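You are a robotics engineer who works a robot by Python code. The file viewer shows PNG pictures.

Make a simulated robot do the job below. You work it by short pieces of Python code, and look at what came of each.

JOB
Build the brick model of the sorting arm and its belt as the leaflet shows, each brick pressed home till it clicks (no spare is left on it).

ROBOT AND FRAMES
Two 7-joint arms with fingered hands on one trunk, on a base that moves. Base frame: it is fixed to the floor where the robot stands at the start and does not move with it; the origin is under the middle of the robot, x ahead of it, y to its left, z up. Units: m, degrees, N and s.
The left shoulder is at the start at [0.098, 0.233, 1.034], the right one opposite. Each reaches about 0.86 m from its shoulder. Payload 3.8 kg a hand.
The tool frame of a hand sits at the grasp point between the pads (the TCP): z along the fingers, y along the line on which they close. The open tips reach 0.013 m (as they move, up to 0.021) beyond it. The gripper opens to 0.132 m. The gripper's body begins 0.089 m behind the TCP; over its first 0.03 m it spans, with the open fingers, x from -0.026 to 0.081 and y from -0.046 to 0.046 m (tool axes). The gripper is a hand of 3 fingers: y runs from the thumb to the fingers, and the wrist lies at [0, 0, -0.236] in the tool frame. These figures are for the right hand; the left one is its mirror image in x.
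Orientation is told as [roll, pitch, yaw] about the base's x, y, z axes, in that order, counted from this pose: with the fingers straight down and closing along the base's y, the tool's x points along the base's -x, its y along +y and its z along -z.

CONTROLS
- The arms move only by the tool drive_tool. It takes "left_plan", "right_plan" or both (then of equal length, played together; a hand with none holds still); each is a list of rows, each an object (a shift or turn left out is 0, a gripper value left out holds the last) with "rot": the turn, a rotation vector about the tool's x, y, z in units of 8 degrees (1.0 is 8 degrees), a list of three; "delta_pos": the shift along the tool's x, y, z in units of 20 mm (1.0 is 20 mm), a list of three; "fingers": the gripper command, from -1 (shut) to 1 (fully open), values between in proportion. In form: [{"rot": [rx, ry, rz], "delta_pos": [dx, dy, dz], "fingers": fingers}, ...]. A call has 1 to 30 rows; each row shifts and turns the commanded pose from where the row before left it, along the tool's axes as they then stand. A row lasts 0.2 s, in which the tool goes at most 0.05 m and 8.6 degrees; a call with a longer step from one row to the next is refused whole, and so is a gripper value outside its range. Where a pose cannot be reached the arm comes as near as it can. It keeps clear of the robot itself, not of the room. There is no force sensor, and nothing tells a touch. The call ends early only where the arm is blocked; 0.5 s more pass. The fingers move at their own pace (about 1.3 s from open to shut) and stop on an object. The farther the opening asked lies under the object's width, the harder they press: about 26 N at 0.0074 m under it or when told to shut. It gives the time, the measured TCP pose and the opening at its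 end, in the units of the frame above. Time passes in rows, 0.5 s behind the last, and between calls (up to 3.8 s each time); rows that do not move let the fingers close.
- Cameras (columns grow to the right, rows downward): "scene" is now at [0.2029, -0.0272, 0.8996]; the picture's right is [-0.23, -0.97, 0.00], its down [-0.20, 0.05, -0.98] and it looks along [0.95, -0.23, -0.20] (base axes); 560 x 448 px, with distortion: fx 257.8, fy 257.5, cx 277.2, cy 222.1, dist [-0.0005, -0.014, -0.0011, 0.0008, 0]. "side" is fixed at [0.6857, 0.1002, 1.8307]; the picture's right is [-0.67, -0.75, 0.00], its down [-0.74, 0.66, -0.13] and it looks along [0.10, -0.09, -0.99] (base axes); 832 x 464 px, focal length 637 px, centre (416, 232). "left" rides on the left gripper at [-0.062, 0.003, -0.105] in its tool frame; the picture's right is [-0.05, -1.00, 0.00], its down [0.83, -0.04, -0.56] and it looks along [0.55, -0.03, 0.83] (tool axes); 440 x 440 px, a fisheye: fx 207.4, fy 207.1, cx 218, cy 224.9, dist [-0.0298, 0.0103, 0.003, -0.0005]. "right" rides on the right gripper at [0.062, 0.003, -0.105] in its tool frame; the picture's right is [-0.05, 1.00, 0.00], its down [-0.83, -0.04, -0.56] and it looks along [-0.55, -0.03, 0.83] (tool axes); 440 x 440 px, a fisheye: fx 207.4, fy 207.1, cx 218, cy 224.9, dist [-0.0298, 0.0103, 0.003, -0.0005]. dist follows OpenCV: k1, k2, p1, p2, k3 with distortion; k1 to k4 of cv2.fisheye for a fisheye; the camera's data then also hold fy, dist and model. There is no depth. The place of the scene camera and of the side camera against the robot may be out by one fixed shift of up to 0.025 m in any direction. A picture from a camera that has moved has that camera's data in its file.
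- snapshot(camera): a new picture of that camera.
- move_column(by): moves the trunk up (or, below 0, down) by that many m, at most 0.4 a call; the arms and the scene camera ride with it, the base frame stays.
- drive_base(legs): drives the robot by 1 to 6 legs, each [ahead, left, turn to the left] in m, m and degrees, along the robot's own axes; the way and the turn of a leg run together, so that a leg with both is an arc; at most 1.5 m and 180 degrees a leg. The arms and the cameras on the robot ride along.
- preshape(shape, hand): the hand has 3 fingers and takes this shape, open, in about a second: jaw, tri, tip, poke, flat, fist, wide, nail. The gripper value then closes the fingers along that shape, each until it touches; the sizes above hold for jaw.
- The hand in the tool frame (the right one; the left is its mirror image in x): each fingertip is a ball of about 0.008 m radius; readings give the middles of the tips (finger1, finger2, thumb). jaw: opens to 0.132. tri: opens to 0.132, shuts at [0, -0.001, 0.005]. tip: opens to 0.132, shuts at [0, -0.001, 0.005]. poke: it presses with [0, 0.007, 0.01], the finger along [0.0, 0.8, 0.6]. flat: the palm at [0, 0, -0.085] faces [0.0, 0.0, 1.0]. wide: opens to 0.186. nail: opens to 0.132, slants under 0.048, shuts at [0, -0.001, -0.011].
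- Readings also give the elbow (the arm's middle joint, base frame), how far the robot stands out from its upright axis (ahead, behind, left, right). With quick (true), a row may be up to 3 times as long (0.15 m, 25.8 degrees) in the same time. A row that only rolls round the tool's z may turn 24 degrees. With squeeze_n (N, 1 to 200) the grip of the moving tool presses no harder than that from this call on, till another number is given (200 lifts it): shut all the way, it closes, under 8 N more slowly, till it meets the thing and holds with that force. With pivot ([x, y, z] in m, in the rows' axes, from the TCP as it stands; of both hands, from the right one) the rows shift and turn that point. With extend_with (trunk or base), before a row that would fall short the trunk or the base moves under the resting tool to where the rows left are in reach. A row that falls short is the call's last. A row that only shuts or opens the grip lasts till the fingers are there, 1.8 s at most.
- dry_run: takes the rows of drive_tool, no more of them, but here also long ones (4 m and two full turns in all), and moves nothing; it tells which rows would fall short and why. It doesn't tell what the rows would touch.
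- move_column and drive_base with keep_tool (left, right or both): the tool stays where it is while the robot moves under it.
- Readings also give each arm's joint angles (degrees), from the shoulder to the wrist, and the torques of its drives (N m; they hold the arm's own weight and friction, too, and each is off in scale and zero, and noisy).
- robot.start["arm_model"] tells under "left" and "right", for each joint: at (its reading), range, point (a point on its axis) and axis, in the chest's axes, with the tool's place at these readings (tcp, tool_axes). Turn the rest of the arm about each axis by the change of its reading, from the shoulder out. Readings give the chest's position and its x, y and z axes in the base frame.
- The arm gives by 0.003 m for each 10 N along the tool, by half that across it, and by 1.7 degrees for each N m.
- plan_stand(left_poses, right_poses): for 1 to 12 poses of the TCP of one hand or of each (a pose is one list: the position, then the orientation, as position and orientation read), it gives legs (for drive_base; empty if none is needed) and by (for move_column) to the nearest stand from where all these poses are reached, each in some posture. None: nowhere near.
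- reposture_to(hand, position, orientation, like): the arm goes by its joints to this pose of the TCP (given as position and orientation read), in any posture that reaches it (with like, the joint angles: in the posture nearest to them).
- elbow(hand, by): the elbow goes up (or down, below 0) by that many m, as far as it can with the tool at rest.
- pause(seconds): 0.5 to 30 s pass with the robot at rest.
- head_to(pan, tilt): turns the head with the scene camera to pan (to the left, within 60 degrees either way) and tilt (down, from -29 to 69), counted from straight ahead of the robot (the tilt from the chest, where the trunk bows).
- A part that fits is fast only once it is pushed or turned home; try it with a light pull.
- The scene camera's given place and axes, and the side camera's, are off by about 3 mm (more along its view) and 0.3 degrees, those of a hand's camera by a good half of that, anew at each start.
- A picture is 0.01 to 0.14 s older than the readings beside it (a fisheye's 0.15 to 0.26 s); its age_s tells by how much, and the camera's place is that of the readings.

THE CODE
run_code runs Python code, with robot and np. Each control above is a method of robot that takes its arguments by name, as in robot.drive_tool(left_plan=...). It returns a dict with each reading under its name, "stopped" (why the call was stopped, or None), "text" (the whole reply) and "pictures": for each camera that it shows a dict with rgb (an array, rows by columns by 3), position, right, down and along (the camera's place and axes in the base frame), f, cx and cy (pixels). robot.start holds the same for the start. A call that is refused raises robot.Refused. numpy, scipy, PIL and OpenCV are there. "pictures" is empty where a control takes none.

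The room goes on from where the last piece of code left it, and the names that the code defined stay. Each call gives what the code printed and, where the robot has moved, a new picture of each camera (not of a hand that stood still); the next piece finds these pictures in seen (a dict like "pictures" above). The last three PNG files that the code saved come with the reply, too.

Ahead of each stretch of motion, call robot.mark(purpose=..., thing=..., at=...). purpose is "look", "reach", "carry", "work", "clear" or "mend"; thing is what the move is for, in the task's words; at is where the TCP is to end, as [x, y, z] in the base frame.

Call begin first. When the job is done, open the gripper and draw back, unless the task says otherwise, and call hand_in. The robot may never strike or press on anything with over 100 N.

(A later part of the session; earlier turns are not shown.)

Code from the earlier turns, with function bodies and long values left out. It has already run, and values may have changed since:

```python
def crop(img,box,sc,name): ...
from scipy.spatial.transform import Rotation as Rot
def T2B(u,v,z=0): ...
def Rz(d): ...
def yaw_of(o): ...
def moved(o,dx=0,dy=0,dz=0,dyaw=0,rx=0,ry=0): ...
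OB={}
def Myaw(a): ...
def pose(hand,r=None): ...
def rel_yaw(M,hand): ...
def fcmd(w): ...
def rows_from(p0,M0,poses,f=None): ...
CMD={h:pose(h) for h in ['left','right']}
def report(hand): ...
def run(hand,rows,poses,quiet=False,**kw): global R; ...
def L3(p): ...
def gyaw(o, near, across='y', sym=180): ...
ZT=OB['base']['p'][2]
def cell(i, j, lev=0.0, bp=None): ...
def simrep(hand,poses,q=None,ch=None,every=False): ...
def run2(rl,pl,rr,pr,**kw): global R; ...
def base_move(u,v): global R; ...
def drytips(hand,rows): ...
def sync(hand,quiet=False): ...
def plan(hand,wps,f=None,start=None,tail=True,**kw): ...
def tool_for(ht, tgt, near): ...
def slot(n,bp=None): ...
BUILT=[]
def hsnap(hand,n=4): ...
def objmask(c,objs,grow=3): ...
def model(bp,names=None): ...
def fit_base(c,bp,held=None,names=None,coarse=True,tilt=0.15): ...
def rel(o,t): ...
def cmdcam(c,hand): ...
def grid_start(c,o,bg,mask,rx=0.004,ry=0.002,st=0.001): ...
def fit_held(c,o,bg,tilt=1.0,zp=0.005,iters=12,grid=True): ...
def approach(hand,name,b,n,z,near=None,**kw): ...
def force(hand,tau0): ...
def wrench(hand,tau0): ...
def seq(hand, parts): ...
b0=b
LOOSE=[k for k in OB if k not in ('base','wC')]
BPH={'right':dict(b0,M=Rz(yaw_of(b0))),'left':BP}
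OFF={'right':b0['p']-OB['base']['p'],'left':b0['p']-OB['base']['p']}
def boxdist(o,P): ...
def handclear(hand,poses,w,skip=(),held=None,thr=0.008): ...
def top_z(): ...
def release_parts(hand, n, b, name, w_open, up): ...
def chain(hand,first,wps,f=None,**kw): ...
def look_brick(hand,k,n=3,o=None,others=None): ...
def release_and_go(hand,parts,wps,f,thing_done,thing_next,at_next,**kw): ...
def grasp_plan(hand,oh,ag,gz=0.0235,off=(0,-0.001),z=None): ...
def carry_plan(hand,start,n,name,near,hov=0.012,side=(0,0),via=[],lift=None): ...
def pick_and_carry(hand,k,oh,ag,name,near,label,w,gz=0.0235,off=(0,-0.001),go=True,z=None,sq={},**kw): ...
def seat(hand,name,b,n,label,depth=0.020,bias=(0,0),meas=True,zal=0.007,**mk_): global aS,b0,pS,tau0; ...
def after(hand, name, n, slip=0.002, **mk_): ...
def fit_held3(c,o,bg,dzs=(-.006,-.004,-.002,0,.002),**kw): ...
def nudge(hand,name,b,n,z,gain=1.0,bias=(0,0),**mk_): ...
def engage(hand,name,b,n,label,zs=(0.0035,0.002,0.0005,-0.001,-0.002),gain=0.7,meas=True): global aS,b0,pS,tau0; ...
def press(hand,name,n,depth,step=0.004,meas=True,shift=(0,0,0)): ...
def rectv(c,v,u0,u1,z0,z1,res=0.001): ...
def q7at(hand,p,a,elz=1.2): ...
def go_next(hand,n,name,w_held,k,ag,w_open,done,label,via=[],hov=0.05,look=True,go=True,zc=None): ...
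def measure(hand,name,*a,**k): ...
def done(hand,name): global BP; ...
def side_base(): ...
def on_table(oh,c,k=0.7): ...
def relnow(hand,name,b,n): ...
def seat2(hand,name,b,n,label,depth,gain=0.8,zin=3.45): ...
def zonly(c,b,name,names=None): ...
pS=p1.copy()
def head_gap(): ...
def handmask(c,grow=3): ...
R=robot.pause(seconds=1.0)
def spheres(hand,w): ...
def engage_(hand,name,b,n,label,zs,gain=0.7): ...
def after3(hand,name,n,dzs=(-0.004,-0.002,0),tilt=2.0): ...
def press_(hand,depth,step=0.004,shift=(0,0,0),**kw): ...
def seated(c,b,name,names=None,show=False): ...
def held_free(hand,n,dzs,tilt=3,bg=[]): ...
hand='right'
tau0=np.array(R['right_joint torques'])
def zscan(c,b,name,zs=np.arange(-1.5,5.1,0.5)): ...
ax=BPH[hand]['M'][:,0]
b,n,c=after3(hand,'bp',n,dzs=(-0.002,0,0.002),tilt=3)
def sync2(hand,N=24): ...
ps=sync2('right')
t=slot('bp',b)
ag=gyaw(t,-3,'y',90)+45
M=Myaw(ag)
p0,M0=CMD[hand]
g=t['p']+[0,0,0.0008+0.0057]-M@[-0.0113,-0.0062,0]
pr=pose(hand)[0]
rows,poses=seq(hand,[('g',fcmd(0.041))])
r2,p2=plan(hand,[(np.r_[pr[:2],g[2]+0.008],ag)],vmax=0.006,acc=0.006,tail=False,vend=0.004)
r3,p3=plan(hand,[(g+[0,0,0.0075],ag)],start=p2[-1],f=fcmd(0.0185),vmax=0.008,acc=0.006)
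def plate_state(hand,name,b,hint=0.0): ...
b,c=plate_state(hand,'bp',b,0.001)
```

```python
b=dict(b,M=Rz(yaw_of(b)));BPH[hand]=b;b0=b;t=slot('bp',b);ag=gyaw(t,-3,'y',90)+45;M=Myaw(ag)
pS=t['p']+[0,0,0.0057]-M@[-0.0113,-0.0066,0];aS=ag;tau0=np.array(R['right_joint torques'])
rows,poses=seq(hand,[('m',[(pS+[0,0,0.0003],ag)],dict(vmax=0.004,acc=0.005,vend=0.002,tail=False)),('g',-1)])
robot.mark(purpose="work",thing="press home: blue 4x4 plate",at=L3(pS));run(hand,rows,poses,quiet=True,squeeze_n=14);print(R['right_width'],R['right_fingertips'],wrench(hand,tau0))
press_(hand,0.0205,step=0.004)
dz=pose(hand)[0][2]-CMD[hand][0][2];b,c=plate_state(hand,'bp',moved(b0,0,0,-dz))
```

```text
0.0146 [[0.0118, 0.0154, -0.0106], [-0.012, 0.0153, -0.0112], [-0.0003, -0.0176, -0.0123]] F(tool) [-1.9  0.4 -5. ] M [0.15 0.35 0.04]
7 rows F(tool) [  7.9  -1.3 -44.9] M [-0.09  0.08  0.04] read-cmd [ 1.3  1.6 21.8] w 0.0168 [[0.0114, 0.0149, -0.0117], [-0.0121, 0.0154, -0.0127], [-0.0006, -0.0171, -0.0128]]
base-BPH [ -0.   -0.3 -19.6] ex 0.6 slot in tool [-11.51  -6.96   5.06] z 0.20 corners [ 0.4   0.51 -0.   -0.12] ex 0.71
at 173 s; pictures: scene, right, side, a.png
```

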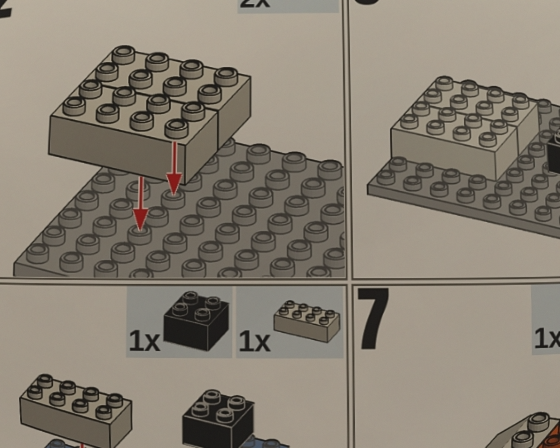

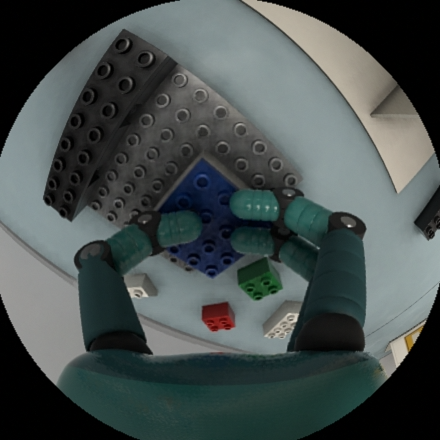

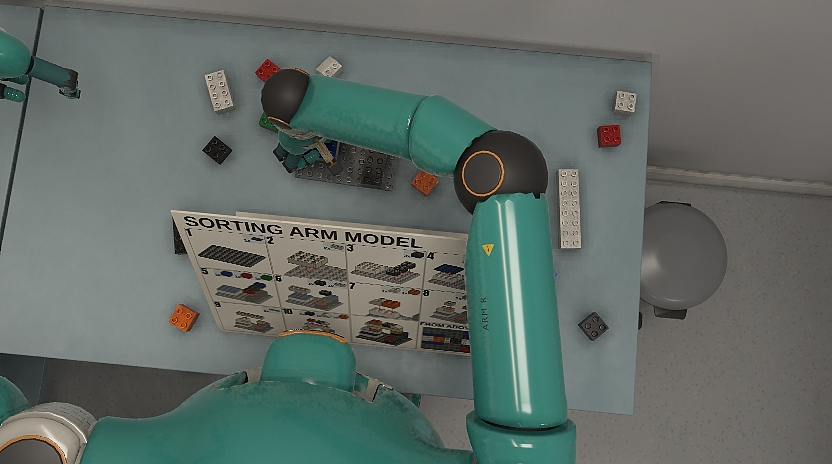

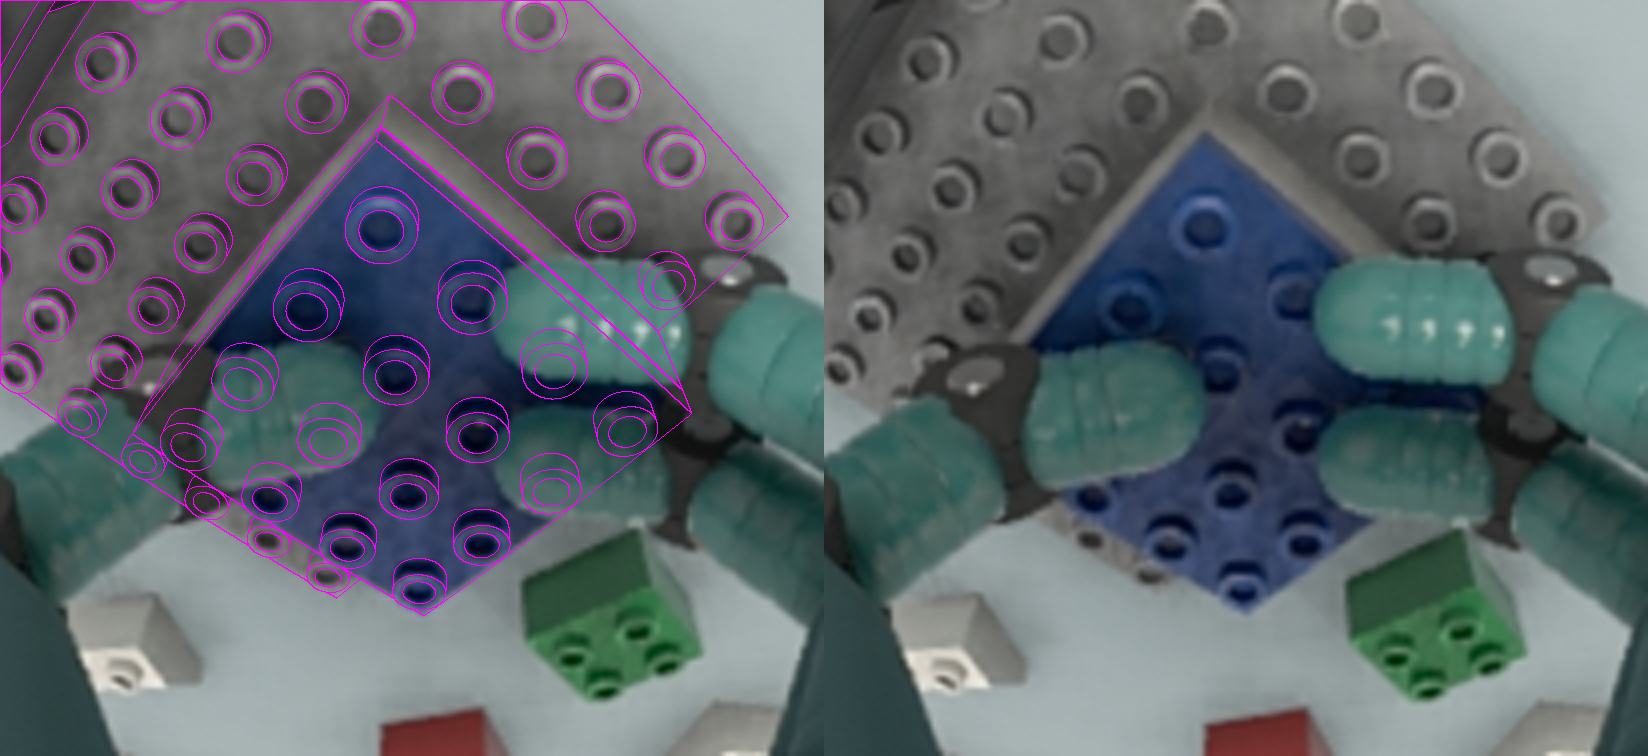

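```python
c=hsnap(hand,6);b1,s1,e1=fit_base(c,b,slot('bp',b),coarse=False,tilt=2);print(np.round(np.degrees(b1['M'][:2,2]),2),np.round(np.degrees(b['M'][:2,2]),2),e1)
for k in ['bp','kp']: print(k,seated(c,b1,k,names=BUILT+['bp']))
crop(c['rgb'],(150,130,290,250),10,'a.png')
```

```text
[ 0.72 -0.34] [ 0.64 -0.34] 0.6
bp z 0.22 corners [ 0.39  0.46  0.06 -0.01] ex 0.71
kp z -0.04 corners [-0.2  -0.03  0.11 -0.06] ex 0.69
at 173 s; pictures: a.png
```

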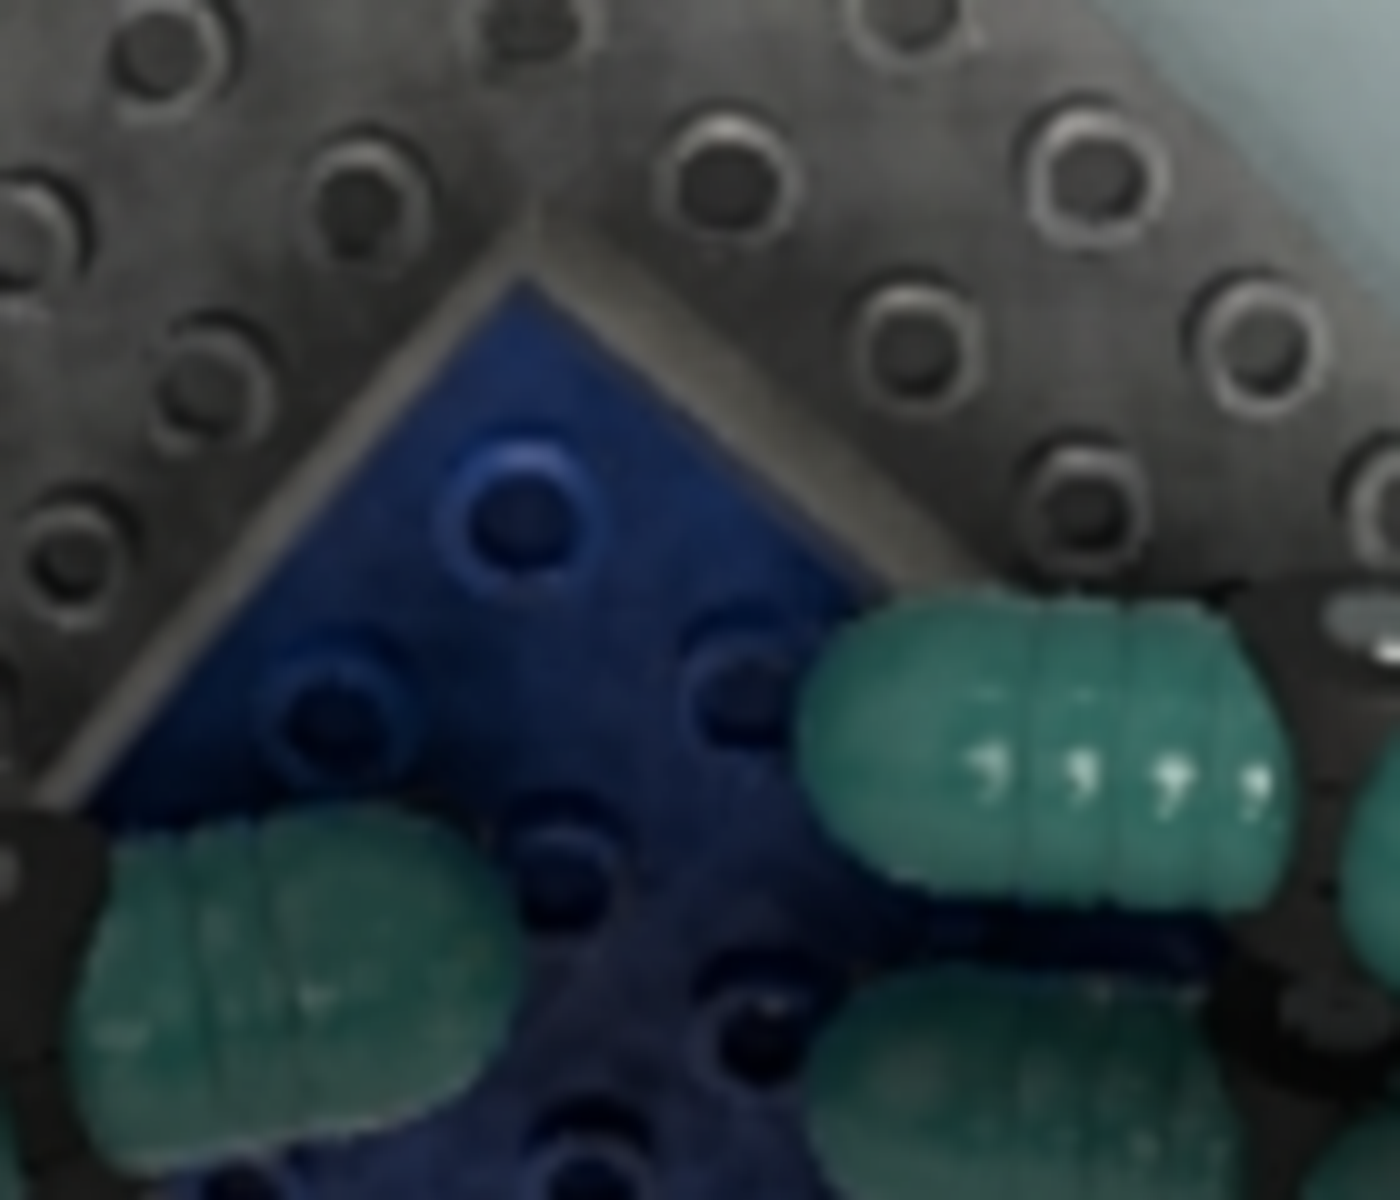

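```python
done(hand,'bp')
p0=pS+[0,0,0.0003]
rows,poses=seq(hand,[('m',[(p0,aS)],dict(vmax=0.008,acc=0.008,vend=0.005,tail=False)),('g',fcmd(0.020)),('m',[(p0+[0,0,0.045],aS)],dict(vmax=0.02,acc=0.01))])
robot.mark(purpose="clear",thing="blue 4x4 plate",at=L3(poses[-1][0]));run(hand,rows,poses,quiet=True,squeeze_n=200)
R=robot.preshape(shape='jaw',hand='right');report(hand)
c=hsnap(hand);b,s1,e1=fit_base(c,BPH[hand]);print(np.round((b['p']-BPH[hand]['p'])*1000,1),e1)
for k in ['bp','kp']: print(k,seated(c,b,k))
print(OFF)
```

```text
right T [0.5304 0.3743 0.8743] yaw 42.0 err mm [-0.7  0.6  0.1] rot err [0.1  0.   0.21] w 0.1301 stopped None
  q [115.6, 23.3, -101.6, 78.3, -72.2, 66.4, 121.5] elbow [0.2744 0.2688 1.2192] clear [0.143 0.142 0.157] chest [0.6125, 0.3428, 1.1559] t 176.8
  tips [[0.0121, 0.0696, 0.0064], [-0.0126, 0.0702, 0.0056], [0.0002, -0.0726, 0.0048]] tau [16.05, 4.86, 4.29, -1.74, -0.08, 0.09, 0.12]
[ 0.2 -0.3  1.4] 0.52
bp z 0.16 corners [0.2  0.03 0.13 0.3 ] ex 0.72
kp z -0.11 corners [-0.03 -0.1  -0.18 -0.11] ex 0.53
{'right': array([-0.0015,  0.    ,  0.    ]), 'left': array([-0.0031, -0.0013, -0.0001])}
at 177 s; pictures: scene, right, side
```

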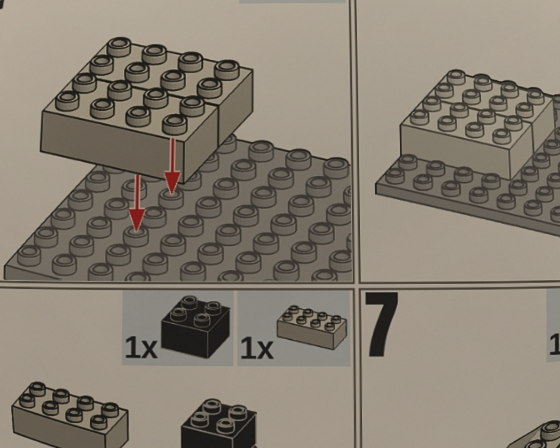

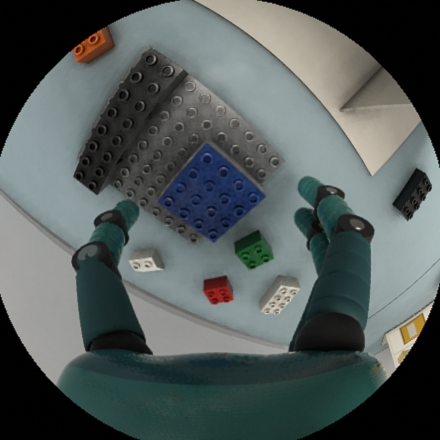

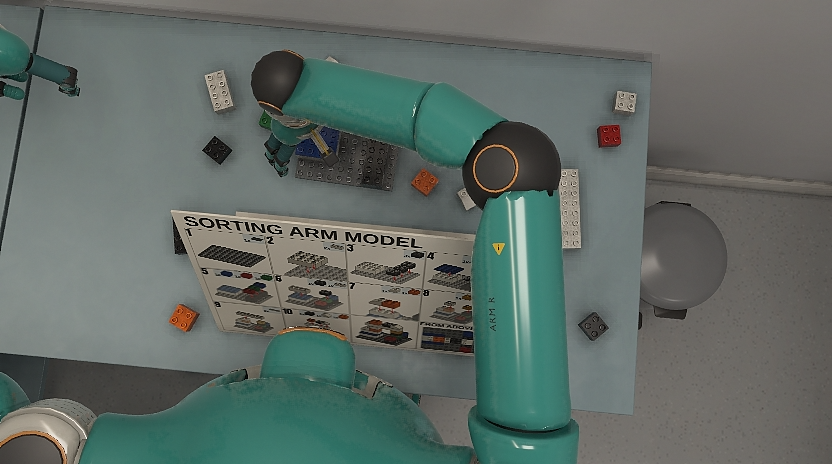

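```python
def travel(hand,k,ag,w_open,label,via=[],hov=0.05,zc=None,go=True,look=True,w_chk=None,rad=0.04):
    p0,M0=CMD[hand];a0=rel_yaw(M0,hand);o=moved(OB[k],*OFF[hand]);pe=o['p']+[0,0,hov];zc=zc or p0[2]
    wps=[(np.r_[v[:2],zc if len(v)<3 or v[2]==0 else v[2]],a0+(ag-a0)*(i+1)/(len(via)+1)) for i,v in enumerate(via)]+[(np.r_[pe[:2],pe[2]+0.015],ag),(pe,ag)]
    rows,poses=plan(hand,wps,f=fcmd(w_open),rad=rad);q,cl_=simrep(hand,poses);c1=handclear(hand,poses,w_chk or w_open)
    if not go or cl_[:2].min()<0.078 or min(c1.values())<0.0005: print('NOT RUN');return None,None
    robot.mark(purpose="reach",thing=label,at=L3(o['p']+[0,0,0.023]));run(hand,rows,poses)
    return look_brick(hand,k) if look else (None,None)
print(LOOSE)
ag=gyaw(OB['blue'],62,'y',90);print(ag)
oh,c=travel(hand,'blue',ag,0.046,"blue 2x2 brick",via=[T2B(0.16,0.36)],rad=0.08)
```

```text
['wA', 'redA', 'slA', 'green', 'k3', 'orA', 'slB', 'yel', 'w22', 'redB', 'w28', 'blue', 'k5', 'orB', 'kspare']
61.932930296665404
right 18 rows; min clear [145.  85.  82.] end [276.  85.  82.] max e 0.0 end elbow [-0.0536  0.0651  1.2488] swivel 29 q [ 108.   96. -119.  138. -101.   58.   92.] margin [55. 49. 28.  5. 63. 49. 51.]
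  hand clear mm: {}
right T [0.1569 0.1986 0.8473] yaw 61.8 err mm [-1.1  1.3 -1.2] rot err [-0.2   0.1   0.13] w 0.0443 stopped None
  q [101.4, 94.2, -114.4, 137.2, -102.1, 57.8, 92.4] elbow [-0.0559  0.0668  1.25  ] clear [0.282 0.086 0.083] chest [0.609, 0.3457, 1.1626] t 181.5
  tips [[0.0122, 0.0304, 0.0059], [-0.0124, 0.0296, 0.0045], [-0.0001, -0.0324, 0.0039]] tau [7.93, 2.37, 3.14, 1.09, 0.04, 0.06, 0.1]
blue seen-expected mm [ 2.  -1.1  1.9] dyaw 0.08 ex [0.6] z 0.8004
at 182 s; pictures: scene, right, side, a.png
```

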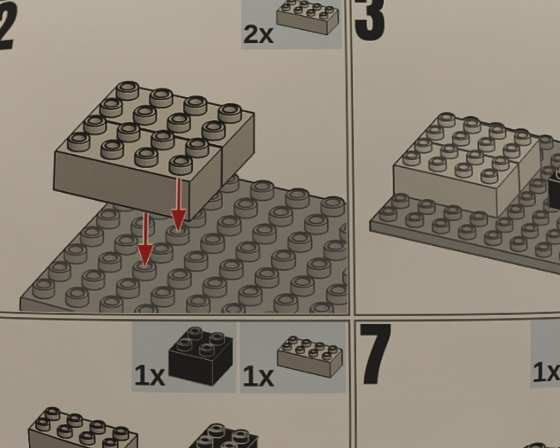

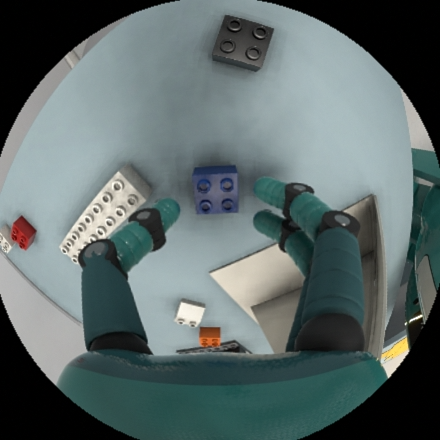

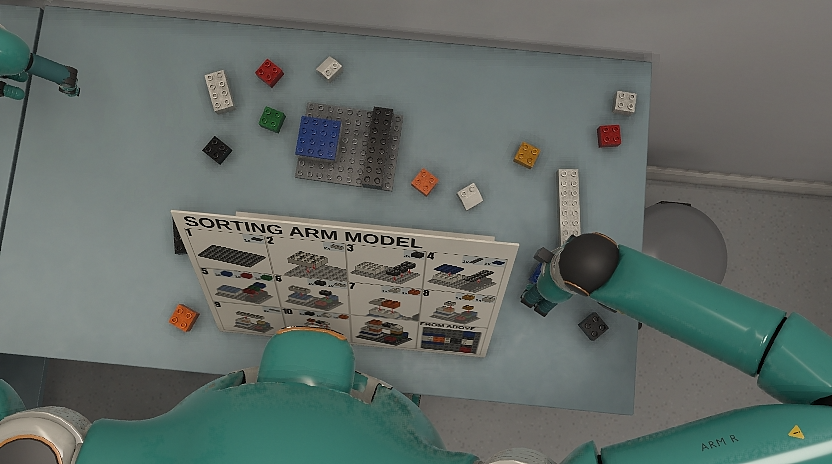

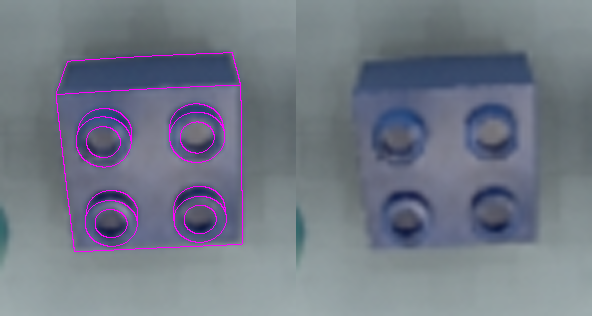

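```python
o=on_table(oh,c);ag=gyaw(oh,62,'y',90)
ok=pick_and_carry(hand,'blue',o,ag,'blu',87,"blue 2x2 brick",0.032,gz=0.023,z=ZT,hov=0.0078,via=[T2B(0.16,0.35),T2B(0.2,0.38)])
if ok: b,n,c=measure(hand,'blu',BPH[hand])
```

```text
hand clear mm: {'w28': np.float64(7.4)}
right 23 rows; min clear [133.  81.  80.] end [133. 140. 214.] max e 0.0 end elbow [0.2099 0.2663 1.205 ] swivel 26 q [ 107.   33. -101.   74.  -75.   67.   63.] margin [60. 51. 31.  6. 58. 46. 77.]
  hand clear mm: {'kp': np.float64(3.8)}
width 0.0274
right T [0.4371 0.4303 0.8591] yaw 87.3 err mm [ 1.6  1.5 -0.6] rot err [ 0.3  -0.   -0.09] w 0.0273 stopped None
  q [109.0, 34.5, -99.3, 77.2, -76.6, 68.3, 64.6] elbow [0.2073 0.2722 1.2002] clear [0.126 0.138 0.213] chest [0.6143, 0.3416, 1.1533] t 187.9
  tips [[0.0118, 0.0208, 0.0047], [-0.0115, 0.0207, 0.0054], [0.0004, -0.0215, 0.0032]] tau [16.98, 4.92, 4.16, -0.77, -0.13, 0.13, 0.08]
base-BP mm [ 0.2 -0.   1. ] yaw -0.39 tilt [-0.09 -0.19] ex 0.65
held in tool mm [ 1.39 -0.88 22.  ] tilt [-0.98  1.51] sd [0.08 0.07 0.1  0.12 0.19 0.12] ex 0.77
held vs slot (mm, yaw, lean) [1.09 0.01 7.34] 1.25 [-1.16 -1.6 ]
at 188 s; pictures: scene, right, side, a.png
```

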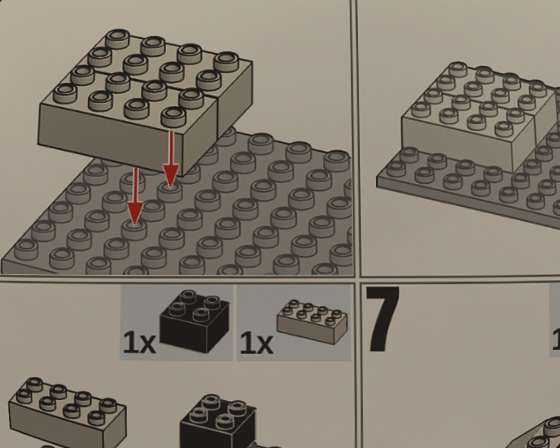

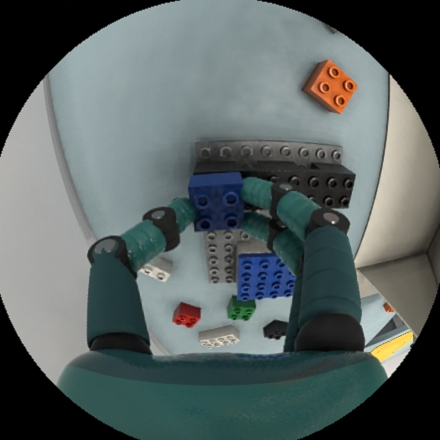

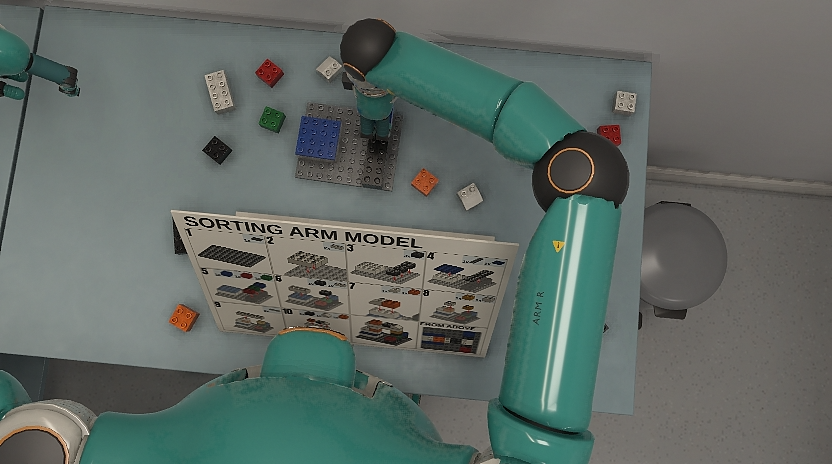

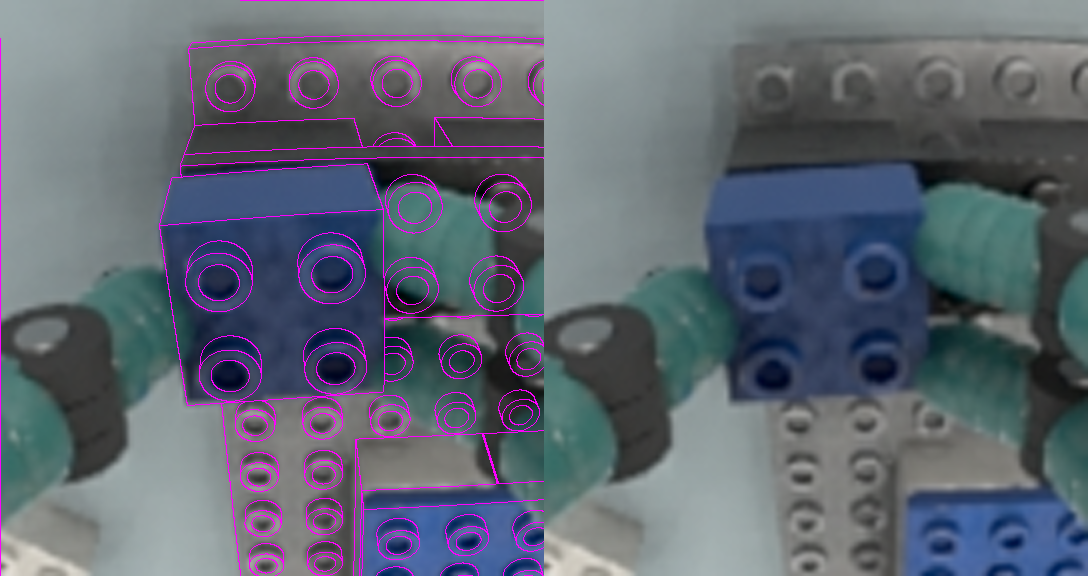

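```python
def place(hand,name,b,n,label,depth,tol=0.75):
    b,n,c=nudge(hand,name,b,n,0.0053,show=False);r_=relnow(hand,name,b,n)
    if np.abs(r_[0][:2]).max()>tol or abs(r_[1])>1.0 or not 4.0<r_[0][2]<6.8: print('HOLD');return b,n,c,False
    b,n,c,ok=seat2(hand,name,b,n,label,depth);print('ok',ok,zscan(c,b,name));return b,n,c,ok
b,n,c,ok=place(hand,'blu',b,n,"blue 2x2 brick",0.0135)
```

```text
step [-1.13  0.01 -2.04] 3 rows
base-BP mm [ 0.6 -0.   1.3] yaw -0.40 tilt [-0.27 -0.05] ex 0.66
held in tool mm [ 1.36 -0.73 22.2 ] tilt [-1.01  1.19] sd [0.08 0.07 0.11 0.12 0.2  0.12] ex 0.72
held vs slot (mm, yaw, lean) [ 0.19 -0.25  4.65] 0.11 [-1.27 -1.04]
5 rows F(tool) [-1.1  1.1 -5.3] M [-0.02  0.13 -0.  ] read-cmd [0.2 1.5 3.4]
base-BP mm [ 0.4 -0.3 -1.7] yaw -0.50 tilt [-0.15 -0.  ] ex 0.65
held in tool mm [ 1.18 -0.93 21.89] tilt [-0.5   1.08] sd [0.07 0.07 0.1  0.11 0.18 0.12] ex 0.72
held vs slot (mm, yaw, lean) [-0.53  0.11  2.76] -0.14 [-0.63 -0.97]
arm gave mm [-0.2 -0.3 -3. ]
5 rows F(tool) [  3.9   3.4 -23.5] M [ 0.21 -0.48 -0.04] read-cmd [ 1.8  1.  11.3] w 0.0288
base-BP mm [-0.1 -0.1 -9.9] yaw -0.48 tilt [ 0.03 -0.11] ex 0.67
held in tool mm [ 1.72 -0.54 20.04] tilt [-0.92 -0.18] sd [0.06 0.06 0.08 0.1  0.17 0.11] ex 0.75
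held vs slot (mm, yaw, lean) [-0.15  0.11 -0.13] -0.06 [-0.96  0.09]
arm gave mm [ -0.7  -0.1 -11.2]
ok True (0.65, 0.76)
at 191 s; pictures: scene, right, side, a.png
```

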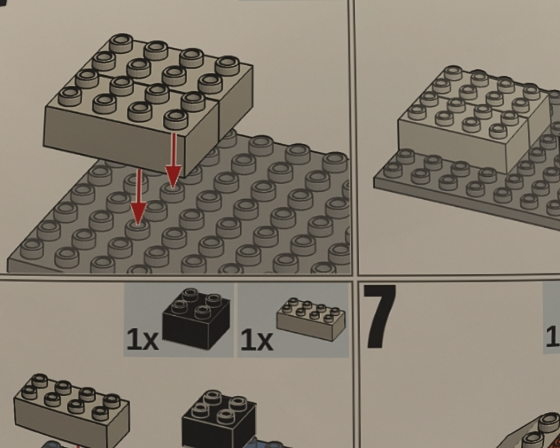

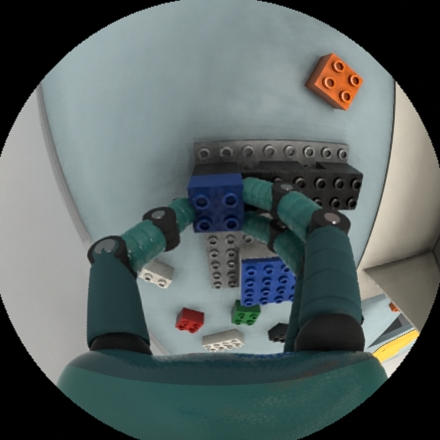

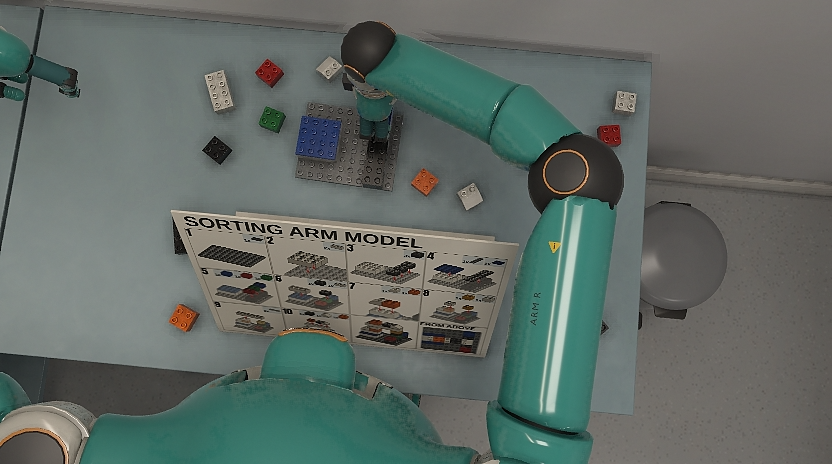

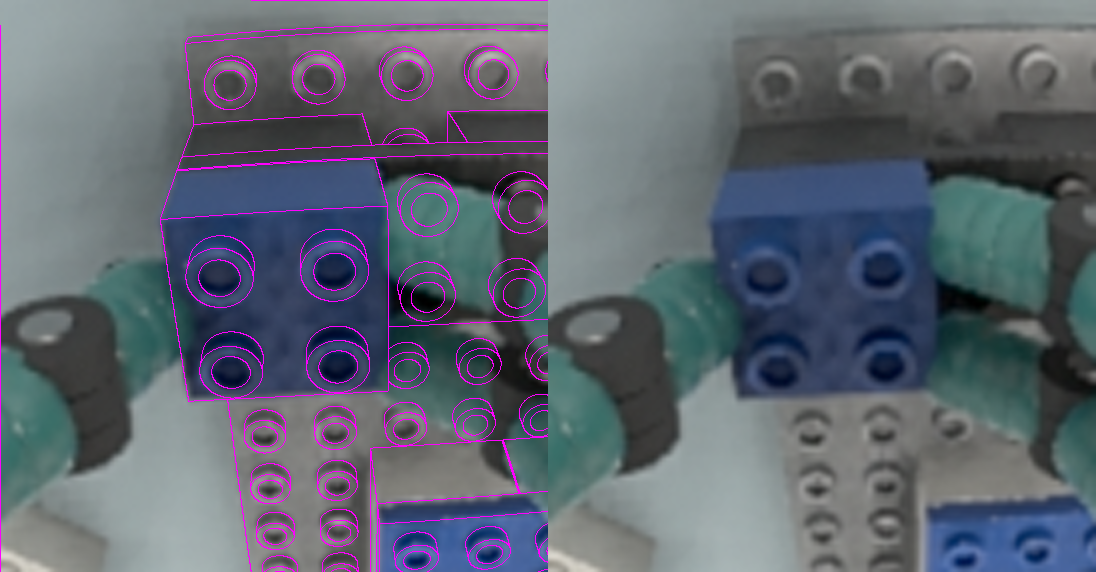

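```python
done(hand,'blu')
for near in (99,9):
    a_=gyaw(OB['redB'],near,'y',90);o=moved(OB['redB'],*OFF[hand]);print(a_);handclear(hand,[(o['p']+[0,0,z],Myaw(a_)) for z in (0.05,0.023)],0.048,skip=['redB'],thr=0.02)
ag=gyaw(OB['redB'],99,'y',90)
go_next(hand,n,'blu',0.032,'redB',ag,0.046,"blue 2x2 brick","red 2x2 brick",go=False)
```

```text
99.01935378857016
  hand clear mm: {'w22': np.float64(4.5)}
9.019353788570157
  hand clear mm: {}
right 18 rows; min clear [119. 131. 214.] end [225. 235. 284.] max e 0.0 end elbow [0.0029 0.1708 1.1981] swivel 27 q [  96.   73. -100.   76.  -74.   66.   10.] margin [ 60.  56.  47.  56.  87.  45. 107.]
  hand clear mm: {'blu': np.float64(6.6)}
NOT RUN
at 191 s; pictures: none, as the robot has not moved
```

```python
oh,c=go_next(hand,n,'blu',0.032,'redB',ag,0.046,"blue 2x2 brick","red 2x2 brick")
ow,_=look_brick(hand,'w22')
```

```text
right 18 rows; min clear [119. 131. 214.] end [225. 235. 284.] max e 0.0 end elbow [0.0029 0.1708 1.1981] swivel 27 q [  96.   73. -100.   76.  -74.   66.   10.] margin [ 60.  56.  47.  56.  87.  45. 107.]
  hand clear mm: {'blu': np.float64(6.6)}
right T [0.0649 0.439  0.8488] yaw 98.9 err mm [-0.8  1.2  0.3] rot err [ 0.   -0.1   0.12] w 0.047 stopped None
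  q [95.5, 73.4, -99.3, 76.0, -74.2, 66.2, 10.1] elbow [0.0037 0.1726 1.1968] clear [0.226 0.235 0.283] chest [0.614, 0.3424, 1.1556] t 196.3
  tips [[0.011, 0.031, 0.0057], [-0.012, 0.0304, 0.0052], [-0.0007, -0.0323, 0.004]] tau [14.4, 5.77, 3.86, -0.87, -0.21, 0.13, 0.11]
redB seen-expected mm [ 0.7  0.4 -0.1] dyaw -0.06 ex [0.67] z 0.7984
w22 seen-expected mm [0.6 0.5 0.1] dyaw 0.05 ex [0.8] z 0.7986
at 196 s; pictures: scene, right, side, a.png
```

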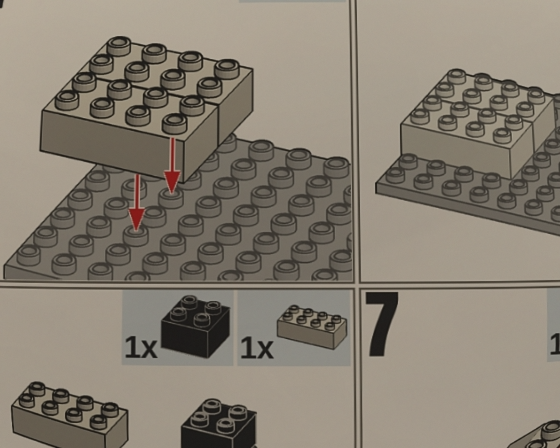

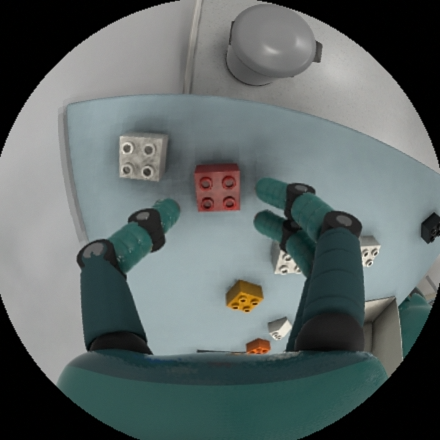

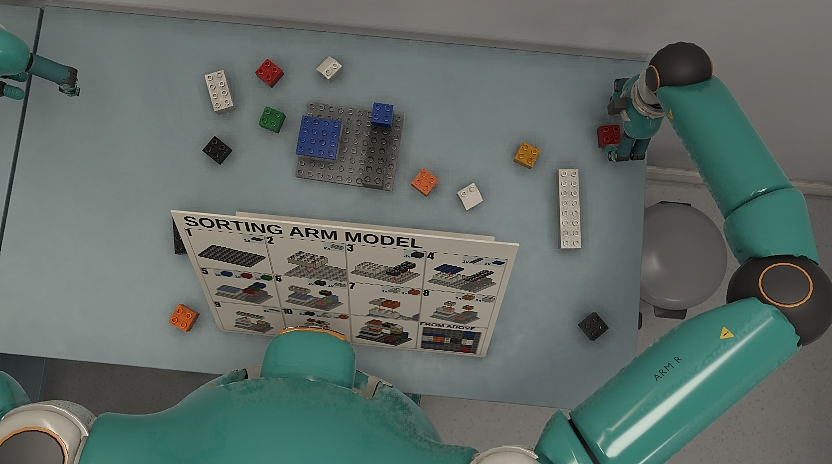

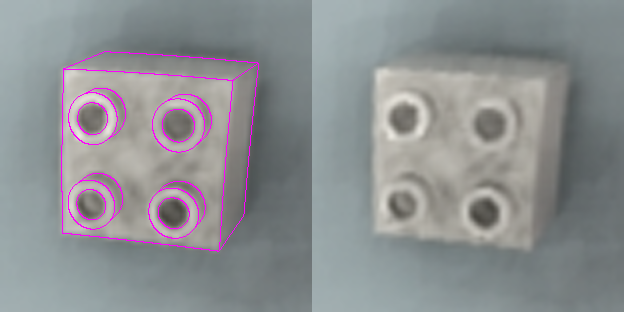

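```python
o=on_table(oh,c);ag=gyaw(oh,99,'y',90)
ok=pick_and_carry(hand,'redB',o,ag,'red',87,"red 2x2 brick",0.032,gz=0.0232,z=ZT,hov=0.0078)
if ok: b,n,c=measure(hand,'red',BPH[hand])
```

```text
hand clear mm: {'w22': np.float64(5.4)}
right 22 rows; min clear [147. 116. 118.] end [147. 116. 118.] max e 0.0 end elbow [0.1747 0.265  1.216 ] swivel 23 q [110.  40. -99. 101. -84.  66.  85.] margin [58. 63. 47. 39. 80. 44. 87.]
  hand clear mm: {'kp': np.float64(3.8)}
width 0.0301
right T [0.4423 0.3337 0.8602] yaw 86.9 err mm [ 0.8  1.9 -1. ] rot err [-0.1  -0.3  -0.09] w 0.0288 stopped None
  q [111.3, 40.3, -100.1, 101.7, -83.1, 64.7, 84.9] elbow [0.1755 0.2642 1.2206] clear [0.148 0.116 0.118] chest [0.615, 0.3416, 1.1539] t 202.1
  tips [[0.0116, 0.0206, 0.004], [-0.0117, 0.0209, 0.0041], [0.0, -0.0211, 0.0025]] tau [15.34, 4.32, 4.54, -0.18, -0.24, -0.01, 0.14]
base-BP mm [-0.6 -1.8 -1.2] yaw -0.03 tilt [0.07 0.13] ex 0.66
held in tool mm [-0.05 -1.26 22.86] tilt [-0.51  1.66] sd [0.07 0.07 0.1  0.12 0.19 0.12] ex 0.68
held vs slot (mm, yaw, lean) [-1.54 -0.64  8.53] 0.94 [-0.37 -1.61]
at 202 s; pictures: scene, right, side, a.png
```

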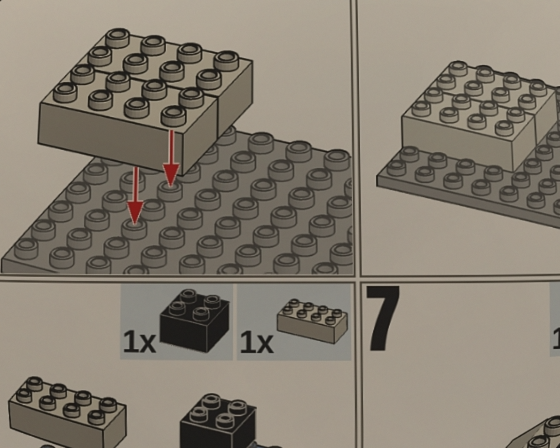

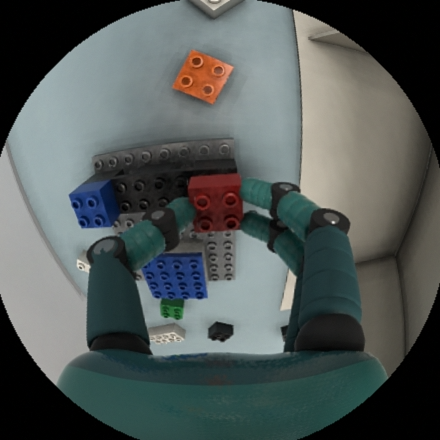

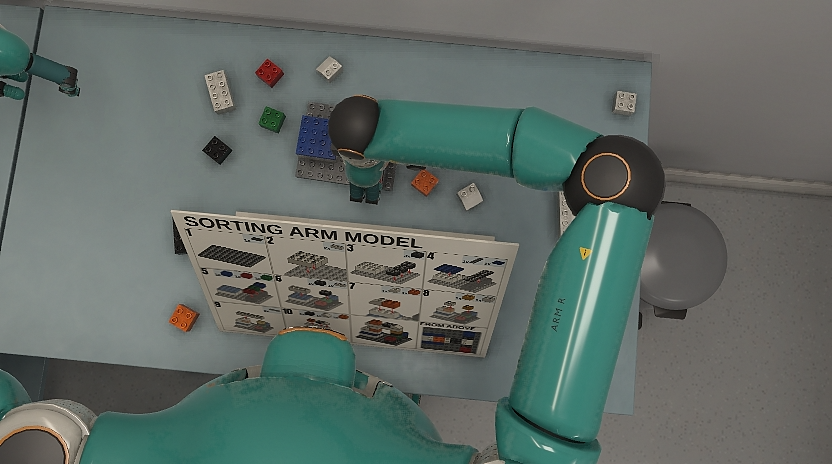

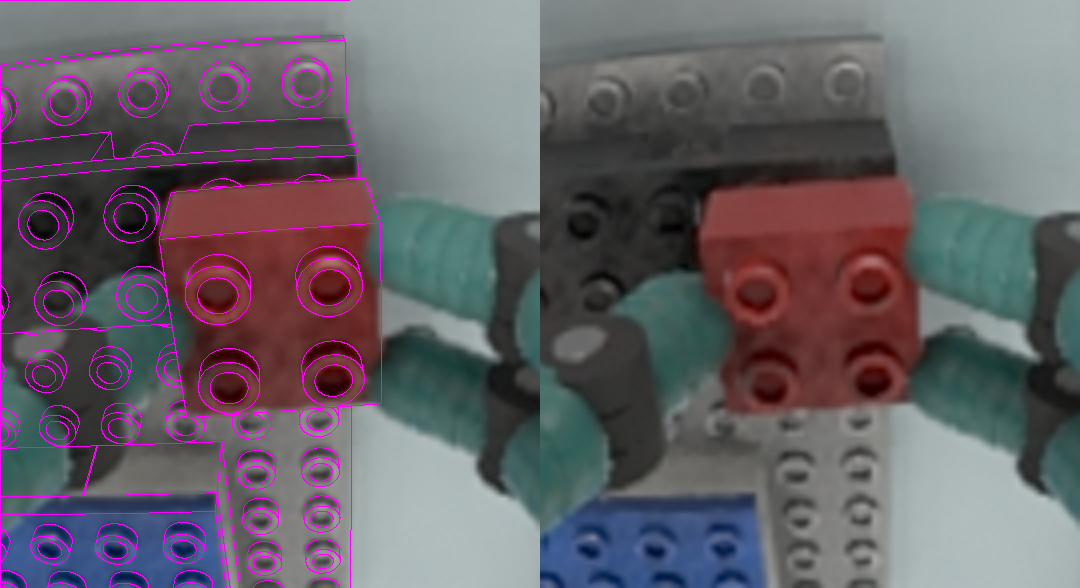

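```python
print('blu',zscan(c,b,'blu'),seated(c,b,'blu'))
b,n,c,ok=place(hand,'red',b,n,"red 2x2 brick",0.0135)
```

```text
blu (-0.01, 0.85) z -0.17 corners [-0.24  0.11 -0.1  -0.44] ex 0.87
step [ 1.53  0.64 -3.23] 3 rows
base-BP mm [-0.8 -2.1 -1.3] yaw -0.33 tilt [0.05 0.28] ex 0.68
held in tool mm [ 0.01 -1.03 22.62] tilt [-0.35  1.1 ] sd [0.08 0.07 0.12 0.12 0.2  0.13] ex 0.7
held vs slot (mm, yaw, lean) [ 0.04 -0.01  5.69] 0.49 [-0.15 -0.91]
6 rows F(tool) [ 0.1 -3.  -9.7] M [-0.46 -0.04 -0.09] read-cmd [ 0.9 -0.6  4.2]
base-BP mm [-1.4 -0.7 -5.2] yaw -0.17 tilt [0.14 0.3 ] ex 0.68
held in tool mm [ 0.26 -0.8  21.98] tilt [-0.55  0.27] sd [0.08 0.07 0.11 0.12 0.19 0.13] ex 0.66
held vs slot (mm, yaw, lean) [0.58 1.09 4.  ] -0.09 [-0.26 -0.11]
arm gave mm [-0.6  1.4 -4. ]
NOT ENTERED?
ok False (3.25, 0.43)
at 204 s; pictures: scene, right, side, a.png
```

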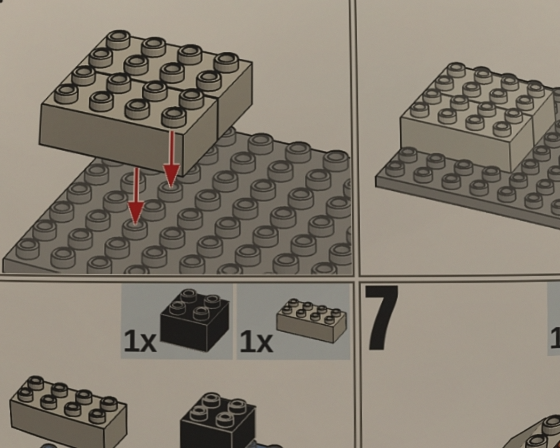

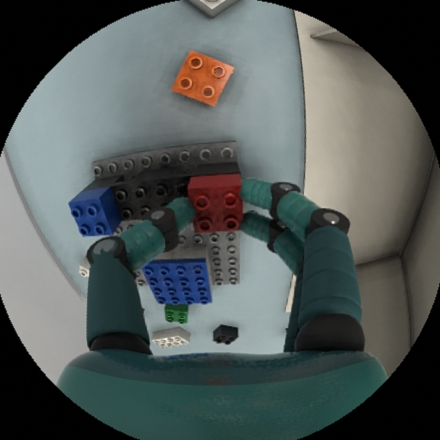

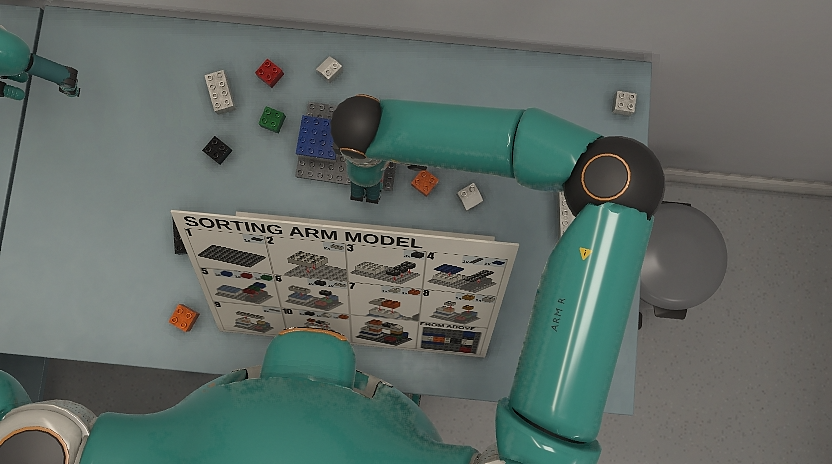

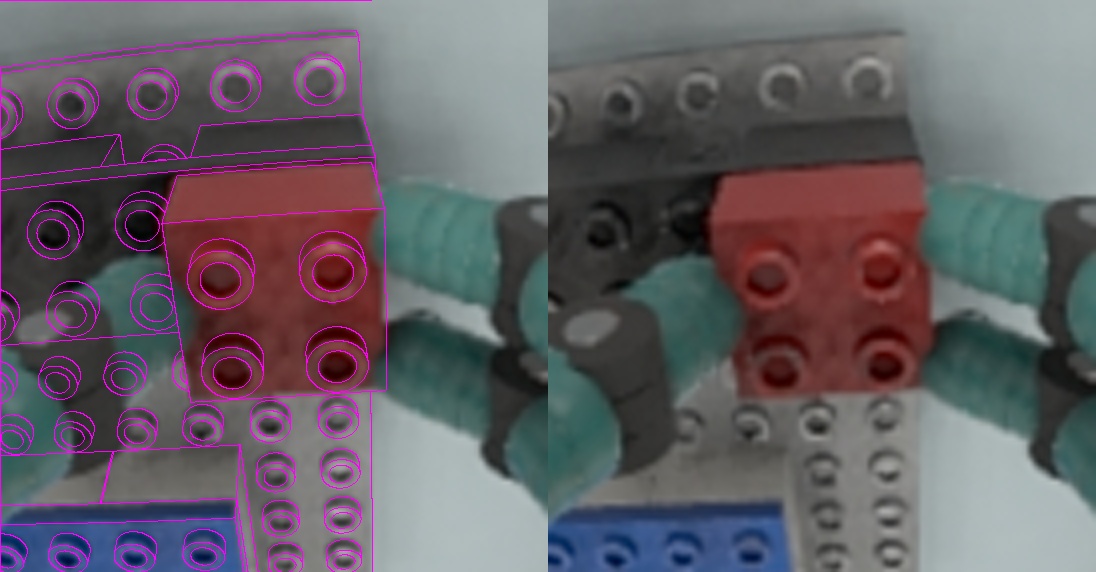

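```python
def reseat(hand,name,b,n,label,depth,gain=0.9,zin=3.5):
    global pS,aS
    r_=relnow(hand,name,b,n);d=-gain*b0['M']@[r_[0][0]/1000,r_[0][1]/1000,0];d[2]=0;pS0=pS;pS=pS+d;aS=aS-r_[1]
    poses=[(pS0+[0,0,0.0028],Myaw(aS)),(pS0+d*0.7+[0,0,0.0048],Myaw(aS)),(pS+[0,0,0.0042],Myaw(aS)),(pS+[0,0,0.0028],Myaw(aS)),(pS+[0,0,0.001],Myaw(aS)),(pS+[0,0,-0.0005],Myaw(aS))]
    robot.mark(purpose="mend",thing=label+" (on top of the studs)",at=L3(pS));run(hand,rows_from(*CMD[hand],poses),poses,quiet=True);print(wrench(hand,tau0))
    b,n,c=after(hand,name,n,slip=0);r_=relnow(hand,name,b,n)
    if r_[0][2]>zin or np.abs(r_[0][:2]).max()>0.6: print('NOT ENTERED?');return b,n,c,False
    robot.mark(purpose="work",thing="press home: "+label,at=L3(pS))
    b,n,c=press(hand,name,n,depth);print(zscan(c,b,name));return b,n,c,relnow(hand,name,b,n)[0][2]<0.6
b,n,c,ok=reseat(hand,'red',b,n,"red 2x2 brick",0.0135);print(ok)
```

```text
F(tool) [ 2.  -0.4 -7.5] M [-0.18 -0.27 -0.04]
base-BP mm [-1.5 -1.  -4. ] yaw -0.13 tilt [0.13 0.22] ex 0.69
held in tool mm [ 0.32 -1.07 22.07] tilt [-1.12  1.33] sd [0.07 0.07 0.11 0.11 0.18 0.12] ex 0.71
held vs slot (mm, yaw, lean) [-0.23  0.09  2.67] -0.16 [-0.9  -1.22]
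arm gave mm [-0.7  1.1 -2.7]
5 rows F(tool) [  5.3   2.2 -26.3] M [-0.31 -0.51 -0.05] read-cmd [ 0.1  0.8 12. ] w 0.0301
base-BP mm [ -1.7  -0.9 -12.8] yaw -0.19 tilt [0.33 0.28] ex 0.67
held in tool mm [ 0.4  -0.85 20.68] tilt [-0.92  0.1 ] sd [0.05 0.05 0.08 0.09 0.17 0.11] ex 0.75
held vs slot (mm, yaw, lean) [-0.12  0.1  -0.32] -0.12 [-0.49 -0.08]
arm gave mm [ -0.9   1.2 -11.6]
(0.23, 0.75)
True
at 207 s; pictures: scene, right, side, a.png
```

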